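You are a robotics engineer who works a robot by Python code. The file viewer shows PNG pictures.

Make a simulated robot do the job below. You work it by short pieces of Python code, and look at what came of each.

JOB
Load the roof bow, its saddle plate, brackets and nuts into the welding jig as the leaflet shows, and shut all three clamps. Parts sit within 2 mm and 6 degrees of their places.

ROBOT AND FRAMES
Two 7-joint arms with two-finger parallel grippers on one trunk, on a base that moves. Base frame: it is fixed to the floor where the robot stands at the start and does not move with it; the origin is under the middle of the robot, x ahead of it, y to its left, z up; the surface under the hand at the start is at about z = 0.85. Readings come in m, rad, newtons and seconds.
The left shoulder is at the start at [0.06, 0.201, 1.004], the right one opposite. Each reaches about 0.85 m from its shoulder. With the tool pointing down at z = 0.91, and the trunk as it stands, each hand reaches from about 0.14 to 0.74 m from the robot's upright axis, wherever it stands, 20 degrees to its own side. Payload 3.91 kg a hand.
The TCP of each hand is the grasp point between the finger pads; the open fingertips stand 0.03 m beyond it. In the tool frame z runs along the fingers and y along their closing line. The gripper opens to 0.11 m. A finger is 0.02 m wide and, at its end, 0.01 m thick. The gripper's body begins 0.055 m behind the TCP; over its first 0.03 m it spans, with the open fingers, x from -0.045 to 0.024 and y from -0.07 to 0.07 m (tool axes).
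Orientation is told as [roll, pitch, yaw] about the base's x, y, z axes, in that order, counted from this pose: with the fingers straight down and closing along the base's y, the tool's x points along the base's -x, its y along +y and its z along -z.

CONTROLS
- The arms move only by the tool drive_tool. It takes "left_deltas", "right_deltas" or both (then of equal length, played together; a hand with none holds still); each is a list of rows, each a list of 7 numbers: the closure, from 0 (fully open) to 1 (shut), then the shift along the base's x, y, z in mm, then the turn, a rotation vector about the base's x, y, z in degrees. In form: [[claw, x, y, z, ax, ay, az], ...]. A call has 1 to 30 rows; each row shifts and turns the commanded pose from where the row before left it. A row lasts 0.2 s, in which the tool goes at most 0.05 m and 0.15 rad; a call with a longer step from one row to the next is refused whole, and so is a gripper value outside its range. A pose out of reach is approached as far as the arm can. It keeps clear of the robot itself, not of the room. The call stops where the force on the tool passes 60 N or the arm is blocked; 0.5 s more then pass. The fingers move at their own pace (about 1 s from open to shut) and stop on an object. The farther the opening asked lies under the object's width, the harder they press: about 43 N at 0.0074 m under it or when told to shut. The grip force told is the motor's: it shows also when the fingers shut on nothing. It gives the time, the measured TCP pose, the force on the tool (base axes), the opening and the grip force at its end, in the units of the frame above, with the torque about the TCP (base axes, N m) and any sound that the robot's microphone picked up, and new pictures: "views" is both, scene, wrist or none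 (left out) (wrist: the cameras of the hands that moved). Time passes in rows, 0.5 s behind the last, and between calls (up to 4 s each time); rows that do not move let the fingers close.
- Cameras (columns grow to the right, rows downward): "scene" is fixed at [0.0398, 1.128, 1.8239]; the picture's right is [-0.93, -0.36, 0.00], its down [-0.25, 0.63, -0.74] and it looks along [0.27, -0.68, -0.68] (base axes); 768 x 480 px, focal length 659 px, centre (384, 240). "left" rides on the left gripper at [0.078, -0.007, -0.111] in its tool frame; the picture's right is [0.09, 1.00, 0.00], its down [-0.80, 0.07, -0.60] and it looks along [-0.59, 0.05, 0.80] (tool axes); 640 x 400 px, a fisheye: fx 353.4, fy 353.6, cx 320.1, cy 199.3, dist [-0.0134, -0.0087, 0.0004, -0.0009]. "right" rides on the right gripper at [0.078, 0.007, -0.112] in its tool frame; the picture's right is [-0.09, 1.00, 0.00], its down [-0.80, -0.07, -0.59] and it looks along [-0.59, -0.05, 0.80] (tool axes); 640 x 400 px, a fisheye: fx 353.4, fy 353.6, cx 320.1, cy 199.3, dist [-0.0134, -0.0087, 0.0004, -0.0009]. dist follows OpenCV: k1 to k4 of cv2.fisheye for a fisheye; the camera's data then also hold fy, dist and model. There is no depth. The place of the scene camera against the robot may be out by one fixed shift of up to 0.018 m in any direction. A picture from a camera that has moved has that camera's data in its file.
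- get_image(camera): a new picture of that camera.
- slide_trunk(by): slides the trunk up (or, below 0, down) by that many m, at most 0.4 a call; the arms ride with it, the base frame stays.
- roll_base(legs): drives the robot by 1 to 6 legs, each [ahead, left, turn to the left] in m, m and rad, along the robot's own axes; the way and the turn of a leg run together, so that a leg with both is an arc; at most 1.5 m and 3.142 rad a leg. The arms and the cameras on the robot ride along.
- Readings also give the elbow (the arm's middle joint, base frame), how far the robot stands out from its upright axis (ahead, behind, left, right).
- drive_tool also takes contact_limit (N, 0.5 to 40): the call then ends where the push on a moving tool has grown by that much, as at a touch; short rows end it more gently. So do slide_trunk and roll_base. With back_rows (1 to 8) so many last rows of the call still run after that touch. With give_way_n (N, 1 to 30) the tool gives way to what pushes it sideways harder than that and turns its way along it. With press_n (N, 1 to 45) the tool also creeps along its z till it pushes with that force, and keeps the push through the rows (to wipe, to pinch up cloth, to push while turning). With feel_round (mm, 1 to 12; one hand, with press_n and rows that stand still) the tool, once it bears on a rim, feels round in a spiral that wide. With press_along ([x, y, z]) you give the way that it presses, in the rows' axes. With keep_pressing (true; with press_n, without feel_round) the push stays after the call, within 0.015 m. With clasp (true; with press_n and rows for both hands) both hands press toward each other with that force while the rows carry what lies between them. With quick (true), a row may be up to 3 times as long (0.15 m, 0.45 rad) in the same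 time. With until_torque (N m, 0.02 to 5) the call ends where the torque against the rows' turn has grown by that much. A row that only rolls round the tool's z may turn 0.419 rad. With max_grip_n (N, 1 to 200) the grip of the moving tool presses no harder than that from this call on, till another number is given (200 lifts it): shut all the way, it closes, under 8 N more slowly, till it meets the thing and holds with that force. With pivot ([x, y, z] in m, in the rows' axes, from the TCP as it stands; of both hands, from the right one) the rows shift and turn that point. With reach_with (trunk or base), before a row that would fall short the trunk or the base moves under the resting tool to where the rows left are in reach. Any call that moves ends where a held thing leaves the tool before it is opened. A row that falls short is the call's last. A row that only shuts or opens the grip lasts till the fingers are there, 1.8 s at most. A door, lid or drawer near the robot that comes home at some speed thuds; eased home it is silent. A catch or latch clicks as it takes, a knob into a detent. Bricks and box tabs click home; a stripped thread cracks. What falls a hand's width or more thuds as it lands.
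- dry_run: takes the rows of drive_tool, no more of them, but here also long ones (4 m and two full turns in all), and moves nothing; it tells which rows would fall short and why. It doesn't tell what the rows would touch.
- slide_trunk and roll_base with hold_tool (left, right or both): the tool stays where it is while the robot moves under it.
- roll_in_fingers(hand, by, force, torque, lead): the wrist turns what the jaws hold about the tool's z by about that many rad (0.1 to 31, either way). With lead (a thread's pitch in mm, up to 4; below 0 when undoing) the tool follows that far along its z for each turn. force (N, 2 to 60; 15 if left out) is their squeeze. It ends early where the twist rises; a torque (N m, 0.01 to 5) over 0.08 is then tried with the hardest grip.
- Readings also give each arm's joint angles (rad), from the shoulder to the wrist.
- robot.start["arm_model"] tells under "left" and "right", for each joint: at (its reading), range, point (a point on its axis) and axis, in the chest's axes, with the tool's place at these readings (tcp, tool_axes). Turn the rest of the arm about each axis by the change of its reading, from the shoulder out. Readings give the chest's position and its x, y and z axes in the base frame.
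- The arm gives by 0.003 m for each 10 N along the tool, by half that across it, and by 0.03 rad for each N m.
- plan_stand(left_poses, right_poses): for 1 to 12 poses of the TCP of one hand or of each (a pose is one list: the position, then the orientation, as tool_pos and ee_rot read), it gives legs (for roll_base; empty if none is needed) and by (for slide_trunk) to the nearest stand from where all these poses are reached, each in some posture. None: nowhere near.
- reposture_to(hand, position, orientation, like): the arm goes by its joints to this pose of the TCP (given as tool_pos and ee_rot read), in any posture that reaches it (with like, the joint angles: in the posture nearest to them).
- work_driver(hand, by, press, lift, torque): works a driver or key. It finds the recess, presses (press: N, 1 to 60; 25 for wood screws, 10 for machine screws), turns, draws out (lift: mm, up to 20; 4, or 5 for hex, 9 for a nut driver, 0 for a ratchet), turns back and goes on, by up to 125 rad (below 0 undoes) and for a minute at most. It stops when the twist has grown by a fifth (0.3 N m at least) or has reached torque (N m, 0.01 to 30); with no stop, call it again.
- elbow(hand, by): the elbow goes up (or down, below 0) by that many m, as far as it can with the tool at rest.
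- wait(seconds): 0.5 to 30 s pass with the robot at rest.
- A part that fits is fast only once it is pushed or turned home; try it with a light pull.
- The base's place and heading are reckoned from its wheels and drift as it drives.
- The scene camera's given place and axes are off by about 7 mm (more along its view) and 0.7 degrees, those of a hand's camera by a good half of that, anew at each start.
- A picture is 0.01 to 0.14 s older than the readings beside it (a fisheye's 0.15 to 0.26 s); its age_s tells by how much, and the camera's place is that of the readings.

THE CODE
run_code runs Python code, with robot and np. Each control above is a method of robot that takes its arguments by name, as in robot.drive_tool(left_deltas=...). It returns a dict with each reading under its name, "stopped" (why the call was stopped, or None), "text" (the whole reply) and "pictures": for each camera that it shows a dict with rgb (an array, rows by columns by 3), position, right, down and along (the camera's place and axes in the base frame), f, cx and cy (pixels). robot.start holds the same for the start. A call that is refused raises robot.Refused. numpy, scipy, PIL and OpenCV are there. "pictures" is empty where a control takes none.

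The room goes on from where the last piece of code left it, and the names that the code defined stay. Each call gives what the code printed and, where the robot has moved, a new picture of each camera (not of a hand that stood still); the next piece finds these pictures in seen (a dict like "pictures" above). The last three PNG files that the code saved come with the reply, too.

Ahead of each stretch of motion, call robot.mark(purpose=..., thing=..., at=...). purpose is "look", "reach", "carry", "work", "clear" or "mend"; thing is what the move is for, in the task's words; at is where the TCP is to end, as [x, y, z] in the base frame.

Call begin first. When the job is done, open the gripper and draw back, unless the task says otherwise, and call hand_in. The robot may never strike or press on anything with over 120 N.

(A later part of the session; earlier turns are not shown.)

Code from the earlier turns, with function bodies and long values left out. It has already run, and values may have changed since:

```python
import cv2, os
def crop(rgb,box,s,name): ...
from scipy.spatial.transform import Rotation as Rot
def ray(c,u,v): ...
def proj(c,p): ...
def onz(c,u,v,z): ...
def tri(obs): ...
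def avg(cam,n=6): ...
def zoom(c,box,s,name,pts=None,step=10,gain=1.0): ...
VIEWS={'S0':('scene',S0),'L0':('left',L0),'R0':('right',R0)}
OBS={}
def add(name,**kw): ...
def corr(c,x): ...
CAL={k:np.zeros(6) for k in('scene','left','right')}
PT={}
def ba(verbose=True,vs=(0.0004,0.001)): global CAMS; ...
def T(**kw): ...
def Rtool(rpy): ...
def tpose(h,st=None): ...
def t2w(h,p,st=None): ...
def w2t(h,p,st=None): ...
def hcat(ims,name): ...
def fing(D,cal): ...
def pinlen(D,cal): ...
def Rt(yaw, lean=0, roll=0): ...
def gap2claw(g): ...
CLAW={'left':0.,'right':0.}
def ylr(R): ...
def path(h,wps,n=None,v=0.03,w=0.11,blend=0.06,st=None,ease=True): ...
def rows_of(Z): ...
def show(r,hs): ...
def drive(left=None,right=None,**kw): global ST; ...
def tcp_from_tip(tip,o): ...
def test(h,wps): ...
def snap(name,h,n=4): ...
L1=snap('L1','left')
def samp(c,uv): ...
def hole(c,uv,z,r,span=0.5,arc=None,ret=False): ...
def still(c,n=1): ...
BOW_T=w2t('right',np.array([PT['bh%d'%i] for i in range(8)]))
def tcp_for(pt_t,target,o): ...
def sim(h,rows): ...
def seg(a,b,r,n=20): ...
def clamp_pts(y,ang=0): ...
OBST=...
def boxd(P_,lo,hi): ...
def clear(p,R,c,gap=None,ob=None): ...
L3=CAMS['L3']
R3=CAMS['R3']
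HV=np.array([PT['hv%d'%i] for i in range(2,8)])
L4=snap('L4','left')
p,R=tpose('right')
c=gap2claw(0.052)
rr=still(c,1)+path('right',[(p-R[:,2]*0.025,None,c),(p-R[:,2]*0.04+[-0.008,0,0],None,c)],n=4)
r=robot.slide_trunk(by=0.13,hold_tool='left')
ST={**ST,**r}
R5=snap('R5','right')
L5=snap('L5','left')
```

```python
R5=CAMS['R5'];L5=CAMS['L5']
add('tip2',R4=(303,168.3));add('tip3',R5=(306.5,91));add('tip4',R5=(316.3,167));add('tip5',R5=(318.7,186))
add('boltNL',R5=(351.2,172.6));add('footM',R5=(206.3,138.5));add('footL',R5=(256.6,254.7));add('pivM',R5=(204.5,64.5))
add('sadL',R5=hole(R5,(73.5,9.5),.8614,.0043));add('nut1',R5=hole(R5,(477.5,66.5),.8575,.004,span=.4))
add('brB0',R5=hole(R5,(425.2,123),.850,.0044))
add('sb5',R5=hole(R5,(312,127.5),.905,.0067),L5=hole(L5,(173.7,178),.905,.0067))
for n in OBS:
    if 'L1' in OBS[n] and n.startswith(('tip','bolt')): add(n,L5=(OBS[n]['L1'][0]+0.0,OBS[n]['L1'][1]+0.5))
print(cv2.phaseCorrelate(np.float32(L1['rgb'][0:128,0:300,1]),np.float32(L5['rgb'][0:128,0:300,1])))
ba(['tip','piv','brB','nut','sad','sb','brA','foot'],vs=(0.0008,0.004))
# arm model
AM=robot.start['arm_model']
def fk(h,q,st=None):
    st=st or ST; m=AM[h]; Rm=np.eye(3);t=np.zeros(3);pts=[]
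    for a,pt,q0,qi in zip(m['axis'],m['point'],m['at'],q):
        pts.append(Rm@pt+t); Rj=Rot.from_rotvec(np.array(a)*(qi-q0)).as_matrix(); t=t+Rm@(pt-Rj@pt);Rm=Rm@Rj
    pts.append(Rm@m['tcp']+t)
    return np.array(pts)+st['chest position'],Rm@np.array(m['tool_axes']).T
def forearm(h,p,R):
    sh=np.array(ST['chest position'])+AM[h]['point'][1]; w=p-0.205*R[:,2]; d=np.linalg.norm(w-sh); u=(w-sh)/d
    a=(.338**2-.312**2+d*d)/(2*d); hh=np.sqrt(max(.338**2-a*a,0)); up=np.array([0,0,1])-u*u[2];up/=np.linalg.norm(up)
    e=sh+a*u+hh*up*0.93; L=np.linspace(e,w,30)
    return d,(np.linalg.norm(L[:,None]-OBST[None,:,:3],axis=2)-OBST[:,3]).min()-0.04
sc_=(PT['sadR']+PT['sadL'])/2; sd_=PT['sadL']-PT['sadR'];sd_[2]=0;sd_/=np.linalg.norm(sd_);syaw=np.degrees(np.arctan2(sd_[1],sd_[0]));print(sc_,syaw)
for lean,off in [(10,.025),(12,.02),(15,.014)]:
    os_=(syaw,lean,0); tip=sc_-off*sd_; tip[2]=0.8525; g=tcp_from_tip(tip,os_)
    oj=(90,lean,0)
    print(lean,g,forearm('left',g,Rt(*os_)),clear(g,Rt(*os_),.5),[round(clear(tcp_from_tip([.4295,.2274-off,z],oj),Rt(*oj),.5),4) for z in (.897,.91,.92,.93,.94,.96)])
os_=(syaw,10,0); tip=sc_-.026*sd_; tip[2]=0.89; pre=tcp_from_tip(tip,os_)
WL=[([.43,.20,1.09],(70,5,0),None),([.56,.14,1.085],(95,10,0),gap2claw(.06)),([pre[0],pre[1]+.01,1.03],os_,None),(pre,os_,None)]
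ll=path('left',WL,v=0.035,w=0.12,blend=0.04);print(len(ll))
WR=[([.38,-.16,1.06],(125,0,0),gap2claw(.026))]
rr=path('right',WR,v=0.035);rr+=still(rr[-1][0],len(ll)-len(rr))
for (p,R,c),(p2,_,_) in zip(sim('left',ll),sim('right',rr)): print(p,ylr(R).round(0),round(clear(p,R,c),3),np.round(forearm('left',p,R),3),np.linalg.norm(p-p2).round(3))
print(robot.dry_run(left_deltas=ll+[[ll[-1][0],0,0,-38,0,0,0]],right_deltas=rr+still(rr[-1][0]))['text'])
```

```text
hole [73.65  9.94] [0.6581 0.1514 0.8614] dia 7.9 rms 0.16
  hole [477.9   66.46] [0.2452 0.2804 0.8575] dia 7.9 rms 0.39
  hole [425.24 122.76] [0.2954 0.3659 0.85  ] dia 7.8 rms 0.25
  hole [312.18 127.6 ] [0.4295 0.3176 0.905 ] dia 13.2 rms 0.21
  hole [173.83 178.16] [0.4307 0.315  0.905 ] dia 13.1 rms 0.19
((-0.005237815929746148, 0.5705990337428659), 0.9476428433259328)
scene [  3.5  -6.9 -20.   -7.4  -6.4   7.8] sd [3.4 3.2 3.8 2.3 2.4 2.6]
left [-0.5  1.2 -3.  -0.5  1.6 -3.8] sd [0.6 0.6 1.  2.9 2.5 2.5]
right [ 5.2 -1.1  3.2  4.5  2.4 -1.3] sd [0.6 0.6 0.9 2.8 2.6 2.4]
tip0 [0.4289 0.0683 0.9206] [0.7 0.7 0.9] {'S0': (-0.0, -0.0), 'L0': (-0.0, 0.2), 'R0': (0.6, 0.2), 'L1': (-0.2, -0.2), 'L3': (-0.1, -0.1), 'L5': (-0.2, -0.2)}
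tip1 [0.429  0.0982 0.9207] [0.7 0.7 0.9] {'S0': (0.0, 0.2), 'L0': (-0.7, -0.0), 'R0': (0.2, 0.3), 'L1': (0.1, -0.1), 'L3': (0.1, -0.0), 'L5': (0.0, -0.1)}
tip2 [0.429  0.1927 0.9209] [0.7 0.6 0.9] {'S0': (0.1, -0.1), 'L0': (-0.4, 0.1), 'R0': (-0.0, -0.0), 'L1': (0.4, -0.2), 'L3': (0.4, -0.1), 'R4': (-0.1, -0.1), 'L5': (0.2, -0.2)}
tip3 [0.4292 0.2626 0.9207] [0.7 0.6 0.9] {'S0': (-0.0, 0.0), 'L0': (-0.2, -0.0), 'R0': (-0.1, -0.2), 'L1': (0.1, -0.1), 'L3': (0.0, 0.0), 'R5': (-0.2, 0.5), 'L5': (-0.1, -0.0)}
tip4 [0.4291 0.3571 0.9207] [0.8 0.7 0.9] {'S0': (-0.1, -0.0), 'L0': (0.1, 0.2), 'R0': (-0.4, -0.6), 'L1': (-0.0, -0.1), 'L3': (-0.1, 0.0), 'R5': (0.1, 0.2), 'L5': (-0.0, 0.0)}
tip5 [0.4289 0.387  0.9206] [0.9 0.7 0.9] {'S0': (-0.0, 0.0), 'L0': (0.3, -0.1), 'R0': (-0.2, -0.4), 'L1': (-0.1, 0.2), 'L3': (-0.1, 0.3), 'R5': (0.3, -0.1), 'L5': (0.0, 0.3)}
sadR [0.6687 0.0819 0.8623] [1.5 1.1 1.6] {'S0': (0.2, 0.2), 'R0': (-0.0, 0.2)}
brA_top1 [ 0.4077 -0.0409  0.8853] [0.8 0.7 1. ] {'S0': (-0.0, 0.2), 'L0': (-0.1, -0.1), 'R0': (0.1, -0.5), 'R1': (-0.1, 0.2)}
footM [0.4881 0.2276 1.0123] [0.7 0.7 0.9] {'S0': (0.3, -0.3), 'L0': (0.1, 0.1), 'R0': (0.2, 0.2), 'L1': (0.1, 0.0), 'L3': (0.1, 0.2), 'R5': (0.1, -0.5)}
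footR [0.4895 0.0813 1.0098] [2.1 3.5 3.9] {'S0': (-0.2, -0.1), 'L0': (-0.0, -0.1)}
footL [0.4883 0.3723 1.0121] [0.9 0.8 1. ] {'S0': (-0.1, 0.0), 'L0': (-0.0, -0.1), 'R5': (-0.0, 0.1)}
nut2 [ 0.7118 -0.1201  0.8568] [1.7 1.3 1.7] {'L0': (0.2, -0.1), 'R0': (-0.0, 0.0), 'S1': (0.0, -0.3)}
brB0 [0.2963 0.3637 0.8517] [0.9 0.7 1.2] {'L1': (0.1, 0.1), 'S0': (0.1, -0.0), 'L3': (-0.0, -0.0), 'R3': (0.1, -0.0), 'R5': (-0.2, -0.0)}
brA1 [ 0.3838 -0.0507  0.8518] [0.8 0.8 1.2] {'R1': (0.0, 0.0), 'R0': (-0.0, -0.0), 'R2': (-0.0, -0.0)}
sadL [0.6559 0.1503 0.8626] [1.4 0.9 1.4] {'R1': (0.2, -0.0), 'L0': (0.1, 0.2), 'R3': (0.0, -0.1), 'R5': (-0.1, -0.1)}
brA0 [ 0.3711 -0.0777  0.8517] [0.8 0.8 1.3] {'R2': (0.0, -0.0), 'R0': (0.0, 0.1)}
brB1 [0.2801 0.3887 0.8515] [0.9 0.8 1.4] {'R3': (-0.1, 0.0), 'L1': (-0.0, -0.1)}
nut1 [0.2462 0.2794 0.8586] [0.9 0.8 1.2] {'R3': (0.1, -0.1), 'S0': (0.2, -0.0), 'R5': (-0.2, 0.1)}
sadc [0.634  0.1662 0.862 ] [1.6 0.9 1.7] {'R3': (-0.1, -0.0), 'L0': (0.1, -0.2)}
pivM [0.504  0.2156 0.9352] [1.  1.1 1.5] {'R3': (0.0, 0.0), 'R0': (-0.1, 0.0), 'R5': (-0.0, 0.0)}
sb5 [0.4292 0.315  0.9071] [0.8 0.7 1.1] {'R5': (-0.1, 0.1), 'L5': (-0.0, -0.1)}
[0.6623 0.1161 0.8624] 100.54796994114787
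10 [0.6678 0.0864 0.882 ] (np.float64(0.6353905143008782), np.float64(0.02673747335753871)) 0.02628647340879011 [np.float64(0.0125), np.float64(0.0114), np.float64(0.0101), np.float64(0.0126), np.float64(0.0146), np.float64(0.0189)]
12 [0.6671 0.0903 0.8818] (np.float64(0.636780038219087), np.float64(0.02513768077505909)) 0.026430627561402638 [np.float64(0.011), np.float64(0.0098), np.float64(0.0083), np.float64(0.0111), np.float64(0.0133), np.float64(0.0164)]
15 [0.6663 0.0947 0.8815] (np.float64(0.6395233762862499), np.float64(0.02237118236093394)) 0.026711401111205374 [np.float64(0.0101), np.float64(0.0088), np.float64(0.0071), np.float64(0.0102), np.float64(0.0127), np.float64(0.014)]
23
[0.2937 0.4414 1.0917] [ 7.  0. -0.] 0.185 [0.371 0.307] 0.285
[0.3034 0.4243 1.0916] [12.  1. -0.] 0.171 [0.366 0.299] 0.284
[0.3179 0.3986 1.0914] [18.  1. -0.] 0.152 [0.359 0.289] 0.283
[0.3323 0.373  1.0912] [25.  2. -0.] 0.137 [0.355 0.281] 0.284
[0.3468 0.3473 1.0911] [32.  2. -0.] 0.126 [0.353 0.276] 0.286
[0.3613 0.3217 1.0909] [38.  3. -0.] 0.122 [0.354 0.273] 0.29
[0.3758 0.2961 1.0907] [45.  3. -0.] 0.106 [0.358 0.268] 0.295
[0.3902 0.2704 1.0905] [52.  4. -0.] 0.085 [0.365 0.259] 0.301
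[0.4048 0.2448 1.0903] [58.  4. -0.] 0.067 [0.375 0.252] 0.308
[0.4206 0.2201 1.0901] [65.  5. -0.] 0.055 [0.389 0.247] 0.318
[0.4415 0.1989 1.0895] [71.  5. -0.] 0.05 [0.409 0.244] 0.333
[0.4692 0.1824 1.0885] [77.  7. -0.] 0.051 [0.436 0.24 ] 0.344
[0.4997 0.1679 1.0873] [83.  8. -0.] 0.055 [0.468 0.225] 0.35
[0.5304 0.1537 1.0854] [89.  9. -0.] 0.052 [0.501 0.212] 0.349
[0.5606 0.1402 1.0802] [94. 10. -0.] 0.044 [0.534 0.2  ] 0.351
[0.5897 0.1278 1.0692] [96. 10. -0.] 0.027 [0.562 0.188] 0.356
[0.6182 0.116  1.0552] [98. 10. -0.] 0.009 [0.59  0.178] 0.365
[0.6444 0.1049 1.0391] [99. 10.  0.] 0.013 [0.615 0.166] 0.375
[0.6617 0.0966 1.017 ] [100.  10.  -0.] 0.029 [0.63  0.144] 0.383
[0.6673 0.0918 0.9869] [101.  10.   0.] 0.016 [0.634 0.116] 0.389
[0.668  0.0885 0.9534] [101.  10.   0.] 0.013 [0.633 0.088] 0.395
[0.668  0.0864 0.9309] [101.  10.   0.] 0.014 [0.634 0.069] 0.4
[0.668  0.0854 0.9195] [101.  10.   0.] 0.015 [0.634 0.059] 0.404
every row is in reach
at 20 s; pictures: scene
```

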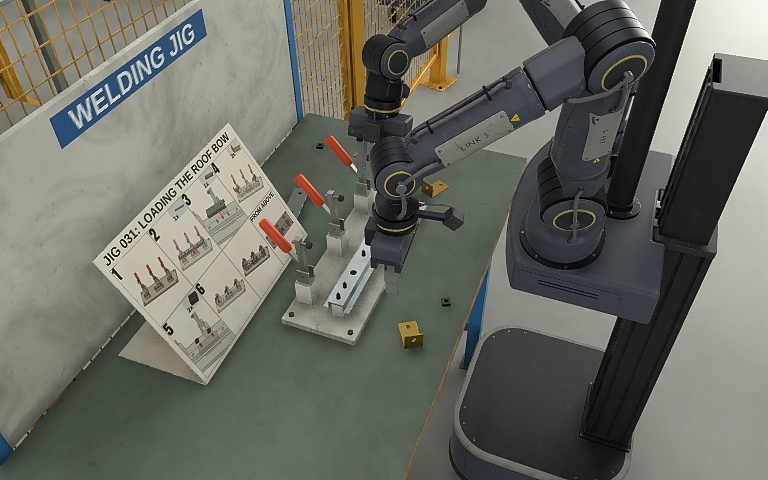

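```python
tip=sc_-.024*sd_; tip[2]=0.885; pre=tcp_from_tip(tip,os_)+[0.002,0.004,0]
WL=[([.43,.20,1.09],(70,5,0),None),([.57,.148,1.085],(95,10,0),gap2claw(.056)),([.674,.125,1.03],os_,None),([.674,.12,.96],os_,None),(pre,os_,None)]
ll=path('left',WL,v=0.035,w=0.12,blend=0.035);print(len(ll))
rr=path('right',WR,v=0.035);rr+=still(rr[-1][0],len(ll)-len(rr))
cl=[clear(p,R,c) for p,R,c in sim('left',ll)];print(np.round(cl,3))
t=robot.dry_run(left_deltas=ll,right_deltas=rr)['text'];print(t)
assert min(cl)>0.017 and t.startswith('every')
robot.mark(purpose='reach',thing='saddle plate',at=[0.668,0.086,0.883])
r=drive(ll,rr)
L6=snap('L6','left');R6=snap('R6','right')
for k in list(PT):
    if k.startswith(('hv','bh','mid')): PT.pop(k)
def live(): return [v for k,v in PT.items() if not k.startswith(('hv','bh','mid'))]
zoom(L6,(0,0,640,280),2.7,'a.png',live(),step=20)
zoom(R6,(0,0,640,280),2.7,'b.png',live(),step=20)
```

```text
23
[0.185 0.17  0.151 0.136 0.126 0.122 0.105 0.083 0.066 0.054 0.05  0.049 0.05  0.047 0.052 0.039 0.028 0.034 0.033 0.024 0.02  0.017 0.016]
every row is in reach
Traceback (most recent call last):
  File "code19", line 8, in <module>
    assert min(cl)>0.017 and t.startswith('every')
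           ^^^^^^^^^^^^^^^^^^^^^^^^^^^^^^^^^^^^^^^
AssertionError
at 20 s; pictures: scene
```

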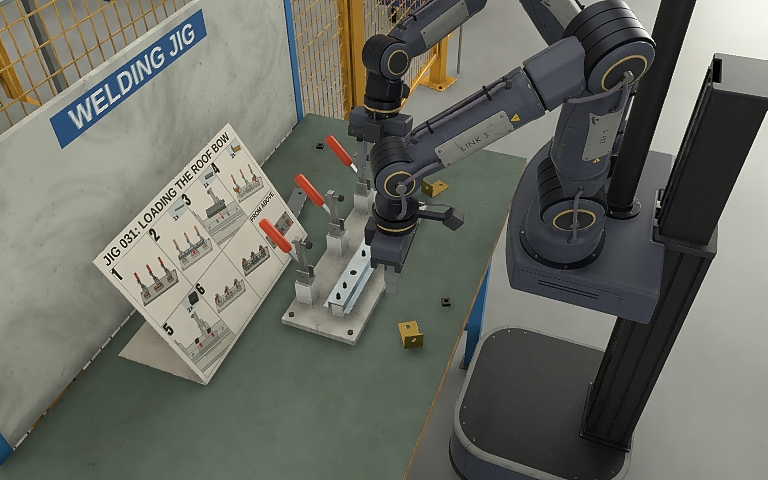

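```python
robot.mark(purpose='reach',thing='saddle plate',at=[0.668,0.086,0.883])
r=drive(ll,rr)
L6=snap('L6','left');R6=snap('R6','right')
def live(): return [v for k,v in PT.items() if not k.startswith(('hv','bh','mid'))]
zoom(L6,(0,0,640,280),2.7,'a.png',live(),step=20)
zoom(R6,(0,0,640,280),2.7,'b.png',live(),step=20)
```

```text
stopped: None t 25.7
left [0.6708, 0.0919, 0.9155] [100.55  10.14   0.  ] F [-0.5, -0.6, -0.4] T [0.01, -0.01, -0.02] gap 0.0547 0.2 q [-0.25, 1.449, -0.18, 0.476, -0.33, 1.381, 2.065] elb [0.3833, 0.1396, 1.2043]
right [0.3794, -0.1638, 1.0608] [125.31   0.29   0.  ] F [0.1, 0.4, 0.2] T [0.02, 0.02, -0.02] gap 0.0257 0.1 q [-0.101, 0.297, 0.176, 2.025, -0.469, 0.976, -1.618] elb [0.1573, -0.3031, 1.4406]
left joints allow a turn about the tool's z of [5.061, -1.047]
right joints allow a turn about the tool's z of [6.109, -1.571]
at 26 s; pictures: scene, right, left, a.png, b.png
```

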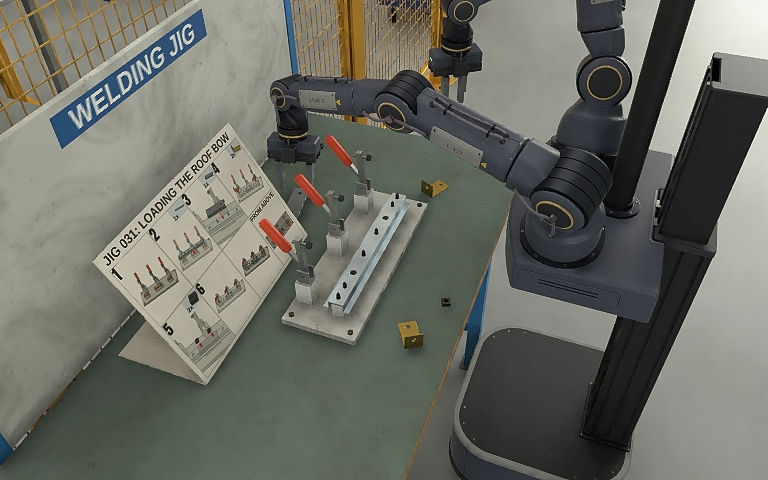

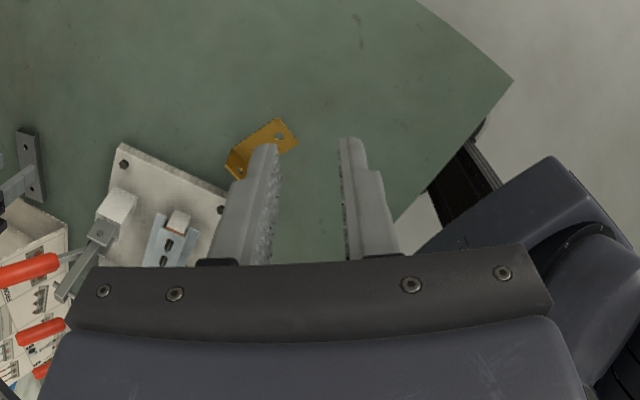

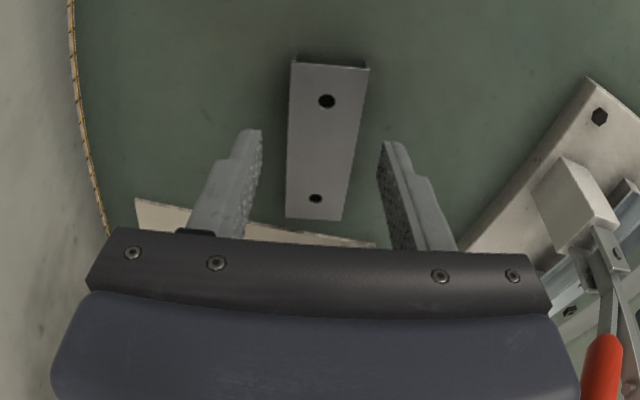

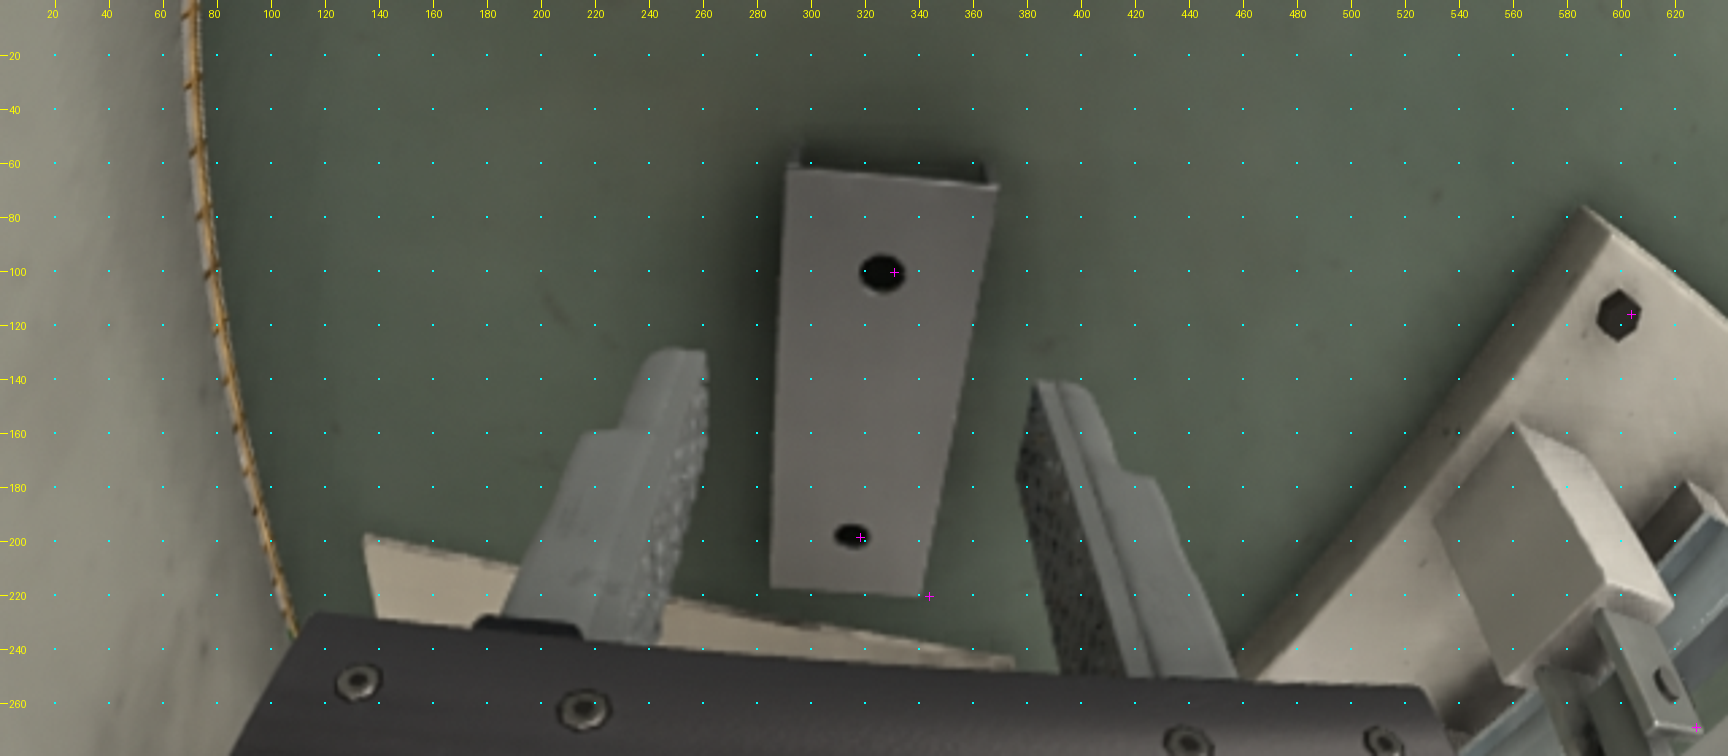

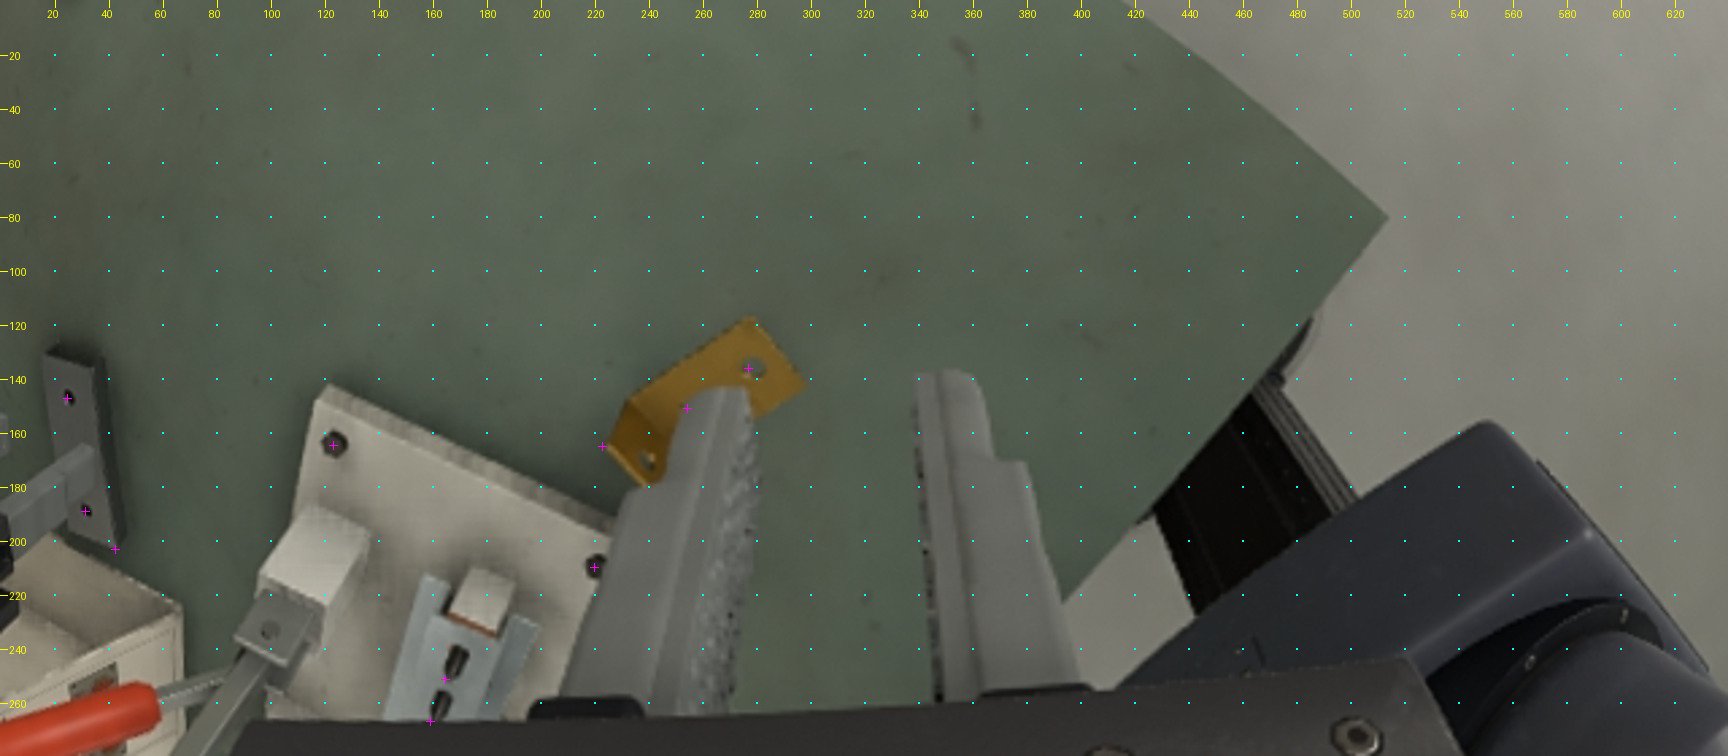

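```python
add('sadR',L6=hole(L6,(326.4,100.7),.8624,.0043),R6=(24.8,147.2));add('sadL',L6=hole(L6,(315,198),.8624,.0043),R6=(31.5,189))
add('sadc',L6=(341,221));add('boltFR',L6=(599.7,116.7),R6=(123.2,164.4));add('boltNR',R6=(220.5,209.7));add('brA0',R6=(278.7,135.7));add('brA_top1',R6=(224,165))
add('tip0',R6=(166.3,251))
def axes(c): return np.array([c['right'],c['down'],c['along']]).T
def loc(v,p):
    """world point -> where it lies in the frame of the hand's readings at view v"""
    c=CAMS[v]; c0=corr(VIEWS[v][1],CAL[VIEWS[v][0]])
    return c0['position']+((np.asarray(p)-c['position'])@axes(c))@axes(c0).T
ba(['sad','brA'],vs=(0.001,0.004))
print(loc('L6',[PT['sadR'],PT['sadL']]))
c=CAMS['L6']
A=[onz(c,*uv,PT['sadR'][2]) for uv in [(291,62.3),(369.5,69),(341,221),(284.5,216.5)]];print(A,[np.linalg.norm(A[i]-A[i-1]) for i in range(4)])
g_=ST['left_finger_gap']/2
c0=corr(VIEWS['L6'][1],CAL['left'])
zoom(c,(225,40,425,230),7,'a.png',[a-[0,0,.012] for a in A[:2]]+list(proj(c0,t2w('left',[[x,y,.03] for x in(-.0097,.0097) for y in (-g_,g_)]))),gain=1.6)
```

```text
hole [326.42 100.96] [0.6707 0.0827 0.8624] dia 8.0 rms 0.12
  hole [315.07 198.1 ] [0.6579 0.1506 0.8624] dia 7.8 rms 0.19
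scene [  3.8  -7.4 -22.4  -8.   -6.8   8.1] sd [3.3 3.1 3.6 2.2 2.3 2.5]
left [-0.4  1.1 -3.5 -1.1  2.6 -4. ] sd [0.6 0.6 1.  3.  2.4 2.3]
right [ 5.  -1.1  3.3  4.5  2.6 -0.8] sd [0.5 0.6 0.9 2.5 2.3 2.2]
sadR [0.6696 0.082  0.8619] [0.8 0.8 1.1] {'S0': (0.1, 0.2), 'R0': (0.1, 0.3), 'L6': (0.0, 0.0), 'R6': (0.1, -0.1)}
brA_top1 [ 0.4078 -0.0409  0.885 ] [0.7 0.7 0.9] {'S0': (0.0, 0.1), 'L0': (-0.2, -0.2), 'R0': (0.1, -0.5), 'R1': (-0.1, 0.2), 'R6': (-0.1, -0.0)}
brA1 [ 0.3838 -0.0508  0.8515] [0.7 0.8 1.1] {'R1': (0.0, -0.0), 'R0': (-0.0, -0.0), 'R2': (-0.0, 0.0)}
sadL [0.6565 0.1504 0.8621] [0.9 0.8 1.1] {'R1': (0.2, -0.0), 'L0': (0.1, 0.2), 'R3': (0.0, -0.3), 'R5': (-0.1, -0.1), 'L6': (-0.1, 0.1), 'R6': (0.0, 0.0)}
brA0 [ 0.371  -0.0779  0.8517] [0.7 0.8 1.2] {'R2': (0.0, -0.1), 'R0': (-0.2, 0.0), 'R6': (-0.3, -0.0)}
sadc [0.6341 0.1664 0.8621] [0.9 0.8 1.1] {'R3': (-0.2, 0.2), 'L0': (0.1, -0.3), 'L6': (0.0, -0.1)}
[[0.6703 0.083  0.8615]
 [0.6575 0.1514 0.8618]]
[array([0.6914, 0.0661, 0.8619]), array([0.6554, 0.059 , 0.8619]), array([0.634 , 0.1668, 0.8619]), array([0.6712, 0.1732, 0.8619])] [np.float64(0.10896700864243762), np.float64(0.03667960064473403), np.float64(0.10989838357359917), np.float64(0.03776786175680111)]
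at 26 s; pictures: a.png
```

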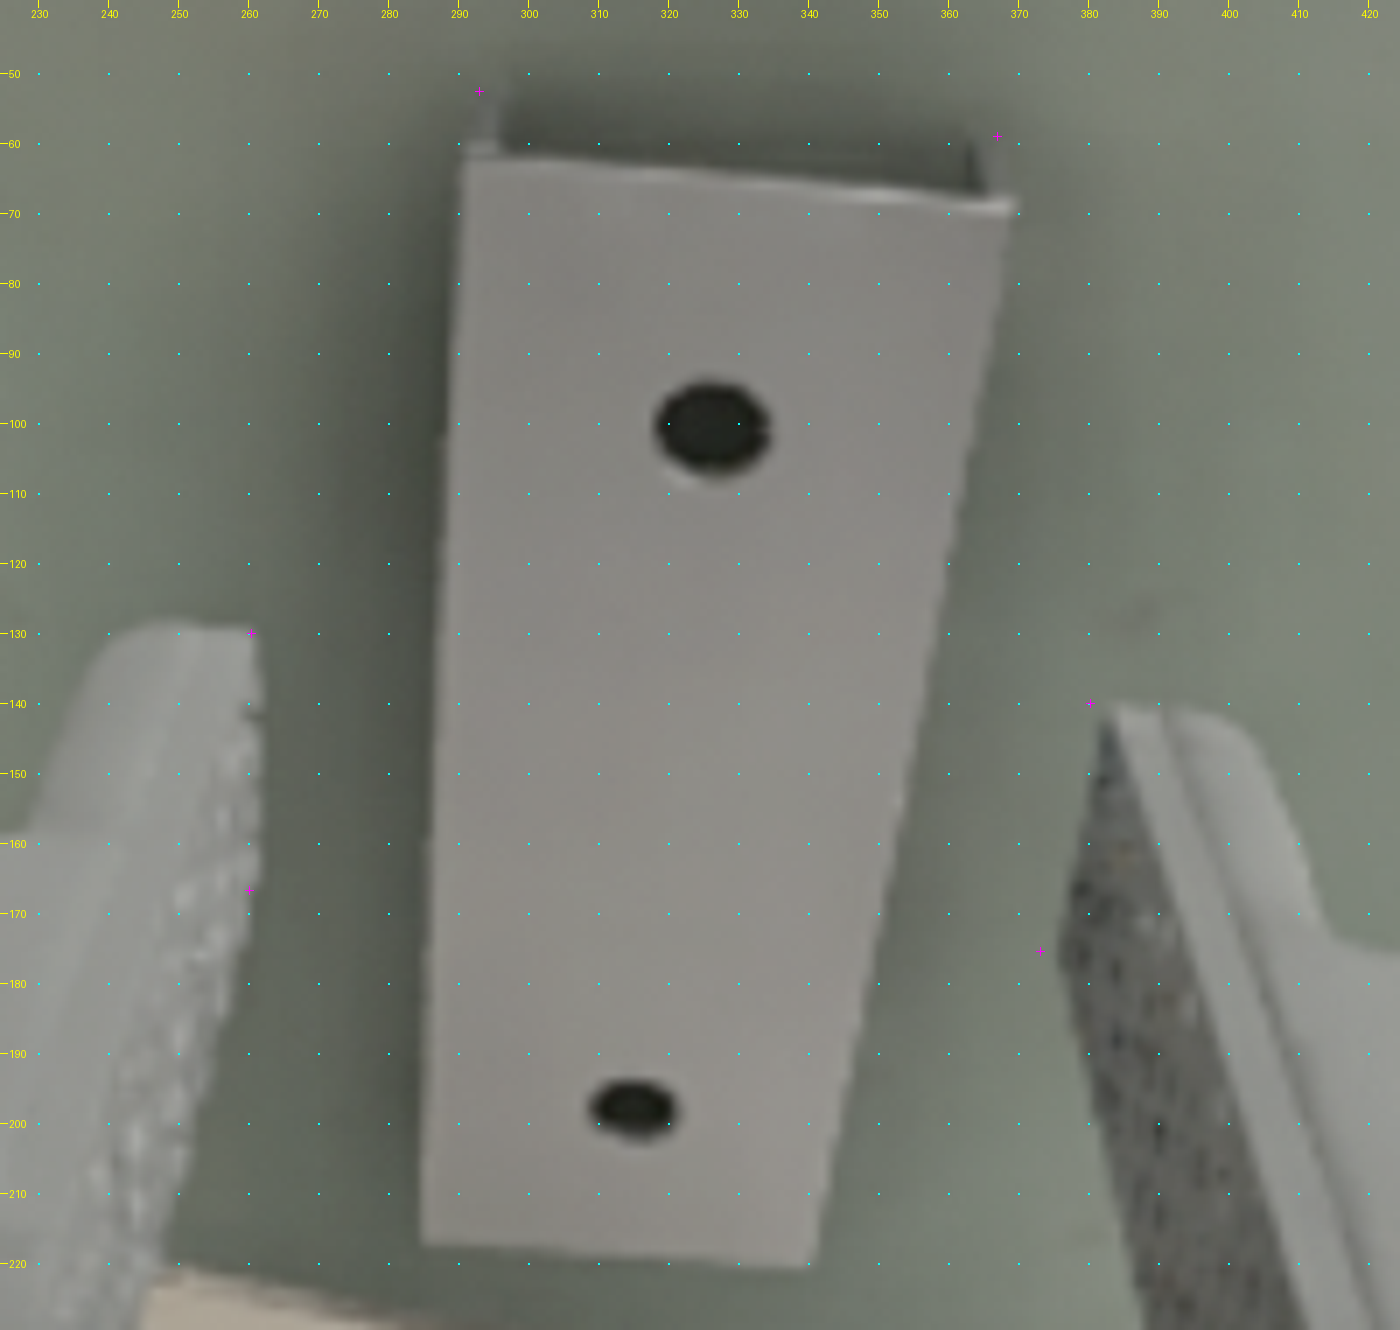

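```python
a,b=loc('L6',[PT['sadR'],PT['sadL']]); sc_=(a+b)/2; sd_=b-a; sd_[2]=0; sd_/=np.linalg.norm(sd_); syaw=np.degrees(np.arctan2(sd_[1],sd_[0]))
os_=(syaw,10,0); tip=sc_-.027*sd_+[0.0004,0,0]; tip[2]=0.8533; g=tcp_from_tip(tip,os_); print(g)
robot.mark(purpose='reach',thing='saddle plate',at=g.tolist())
ll=path('left',[(g+[0,0,.012],os_,gap2claw(.05)),(g,os_,None)],n=7)
r=drive(ll,contact_limit=8)
if r['stopped'] is None:
    r=drive(still(1.0,2))
L7=snap('L7','left')
zoom(L7,(225,40,425,260),6,'a.png',[PT['sadR'],PT['sadL']],gain=1.5)
```

```text
[0.6703 0.0855 0.8828]
stopped: None t 27.6
left [0.6699, 0.0863, 0.8824] [100.55  10.26   0.11] F [0.1, 0.3, 0.8] T [0.06, 0.0, 0.0] gap 0.0515 0.0 q [-0.239, 1.522, -0.183, 0.431, -0.326, 1.356, 2.073] elb [0.3882, 0.1298, 1.1767]
left joints allow a turn about the tool's z of [5.061, -0.873]
stopped: None t 28.8
left [0.6695, 0.0863, 0.8821] [100.5    9.97   0.17] F [0.1, 0.1, 0.6] T [0.09, 0.08, 0.0] gap 0.0369 43.6 q [-0.237, 1.517, -0.182, 0.44, -0.325, 1.349, 2.073] elb [0.39, 0.1307, 1.1794]
left_mean force [0.02, 0.19, 0.15]
right_mean force [0.13, 0.06, -0.09]
left joints allow a turn about the tool's z of [5.061, -0.873]
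at 29 s; pictures: scene, left, a.png
```

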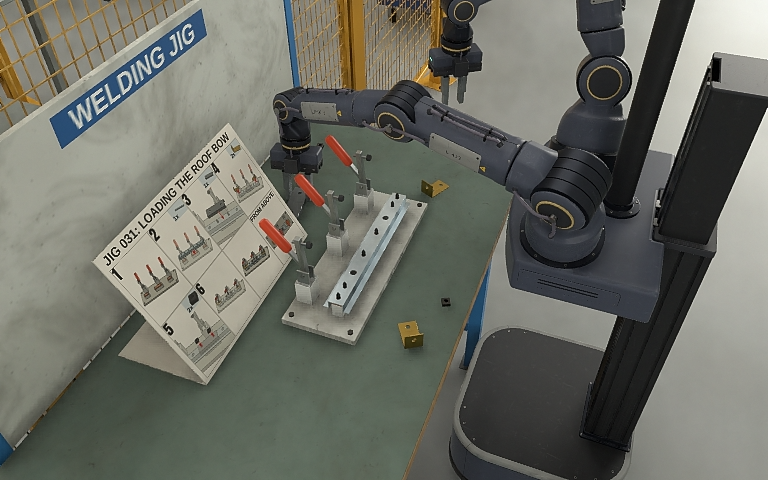

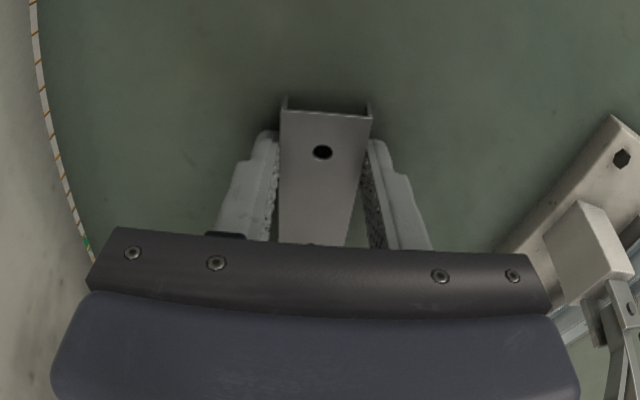

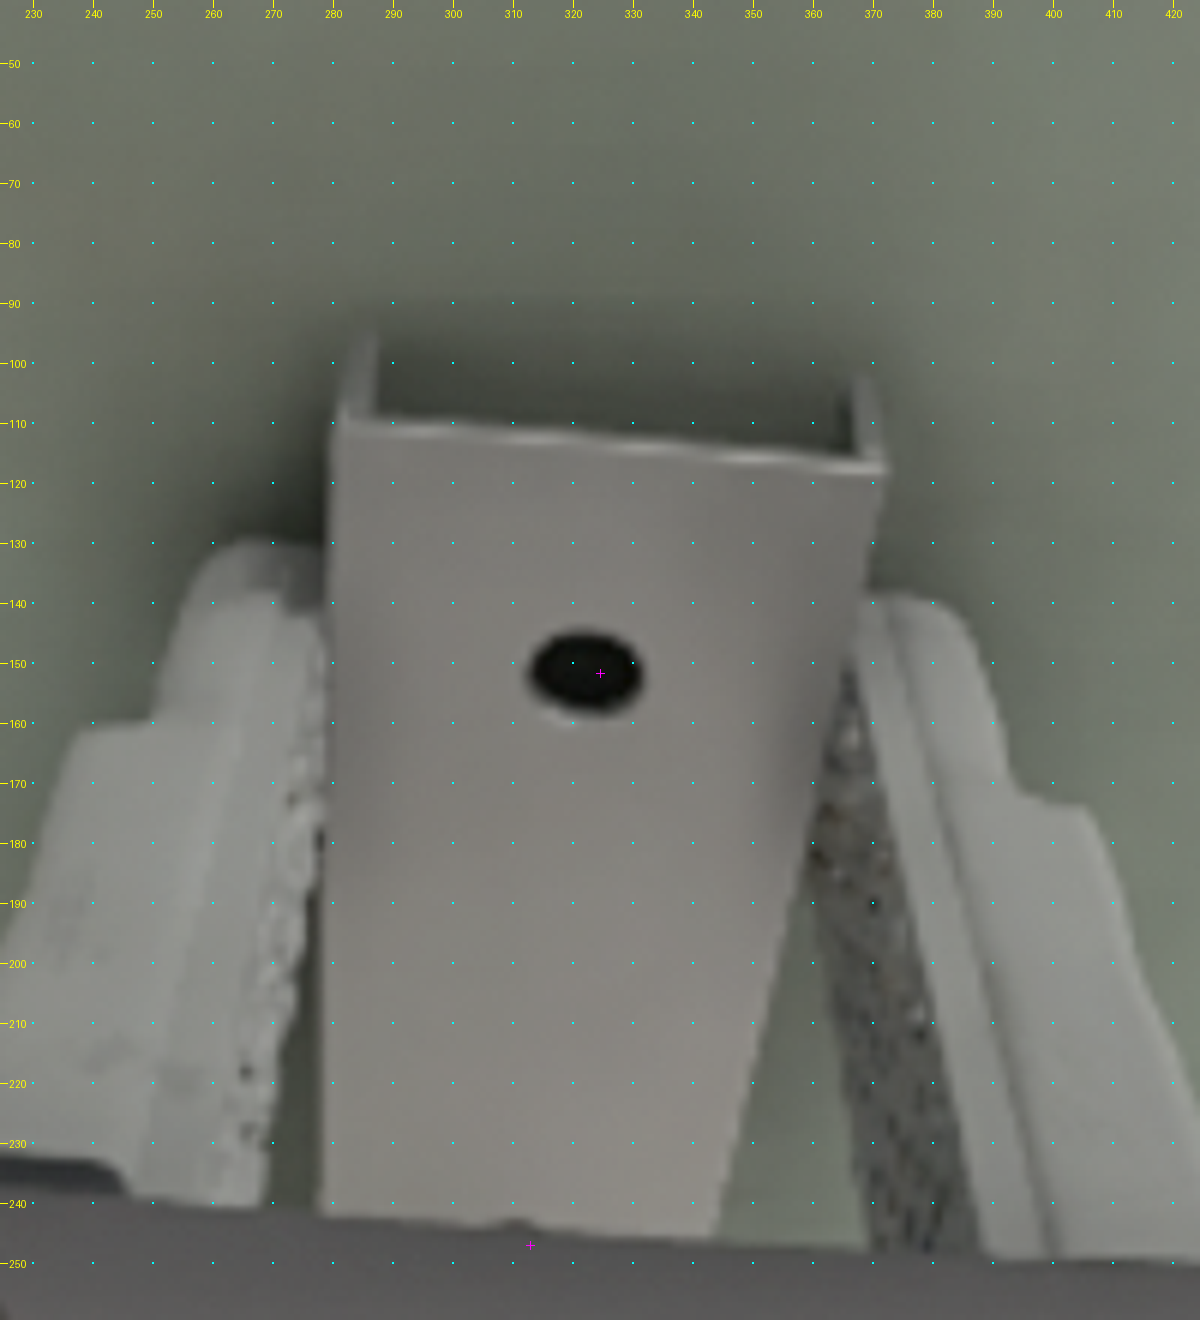

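```python
c=CAMS['L6'];print([onz(c,*uv,.852) for uv in[(135,197),(375,243)]])
hR=hole(L7,(322,151.7),.8615,.004,ret=True)[1]
SAD_T=w2t('left',[hR,hR+sd_*0.0697]);print(SAD_T)
sct=SAD_T.mean(0)
jc=(PT['tip2']+PT['tip3'])/2; oj=(90,10,0); p,R=tpose('left')
hov=tcp_for(sct,[jc[0],jc[1],0.974],oj)
WL=[([.674,.082,.94],os_,1),([.672,.082,1.03],os_,1),([.645,.09,1.11],os_,1),([.53,.135,1.108],(94,10,0),1),([.425,.185,1.08],oj,1),(hov,oj,1)]
ll=path('left',WL,v=0.032,w=0.12,blend=0.035);print(len(ll))
SADP=np.array([SAD_T[0]+(SAD_T[1]-SAD_T[0])*s+[0,y,z] for s in np.linspace(-.3,1.3,12) for y in(-.019,0,.019) for z in (0,.012)])
cl=[clear(p,R,c,.037) for p,R,c in sim('left',ll)];print(np.round(cl,3))
c2=[(np.linalg.norm((p+SADP@R.T)[:,None]-OBST[None,:,:3],axis=2)-OBST[:,3]).min() for p,R,c in sim('left',ll)];print(np.round(c2,3))
t=robot.dry_run(left_deltas=ll)['text'];print(t)
if min(cl)>.014 and min(c2)>.008 and t.startswith('every'):
    robot.mark(purpose='carry',thing='saddle plate',at=tcp_for(sct,[jc[0],jc[1],0.908],oj).tolist())
    r=drive(ll)
    L8=snap('L8','left');S8=snap('S8','scene')
    zoom(L8,(130,0,450,260),5,'a.png',live()+list(t2w('left',SAD_T)),gain=1.3)
    zoom(S8,(335,195,415,275),12,'b.png',list(t2w('left',SAD_T)),gain=1.3)
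```

```text
[array([0.7822, 0.1976, 0.852 ]), array([0.5962, 0.1955, 0.852 ])]
  hole [322.35 151.99] [0.6704 0.0827 0.8615] dia 8.1 rms 0.19
[[ 0.0072 -0.0003  0.0197]
 [-0.0615 -0.0001  0.0317]]
20
[0.027 0.019 0.019 0.017 0.033 0.044 0.036 0.037 0.035 0.036 0.043 0.051 0.064 0.068 0.057 0.046 0.032 0.026 0.026 0.025]
[0.028 0.023 0.02  0.016 0.013 0.025 0.047 0.048 0.043 0.033 0.035 0.038 0.048 0.042 0.04  0.042 0.038 0.035 0.042 0.043]
every row is in reach
stopped: None t 33.9
left [0.4292, 0.1957, 0.9939] [90.3   9.91 -0.11] F [0.1, -0.6, -1.3] T [-0.04, 0.01, -0.03] gap 0.0369 42.6 q [-0.337, 0.56, -0.22, 1.916, -0.555, 0.836, 2.129] elb [0.2292, 0.2455, 1.4231]
left joints allow a turn about the tool's z of [5.585, -2.269]
at 34 s; pictures: scene, left, a.png, b.png
```

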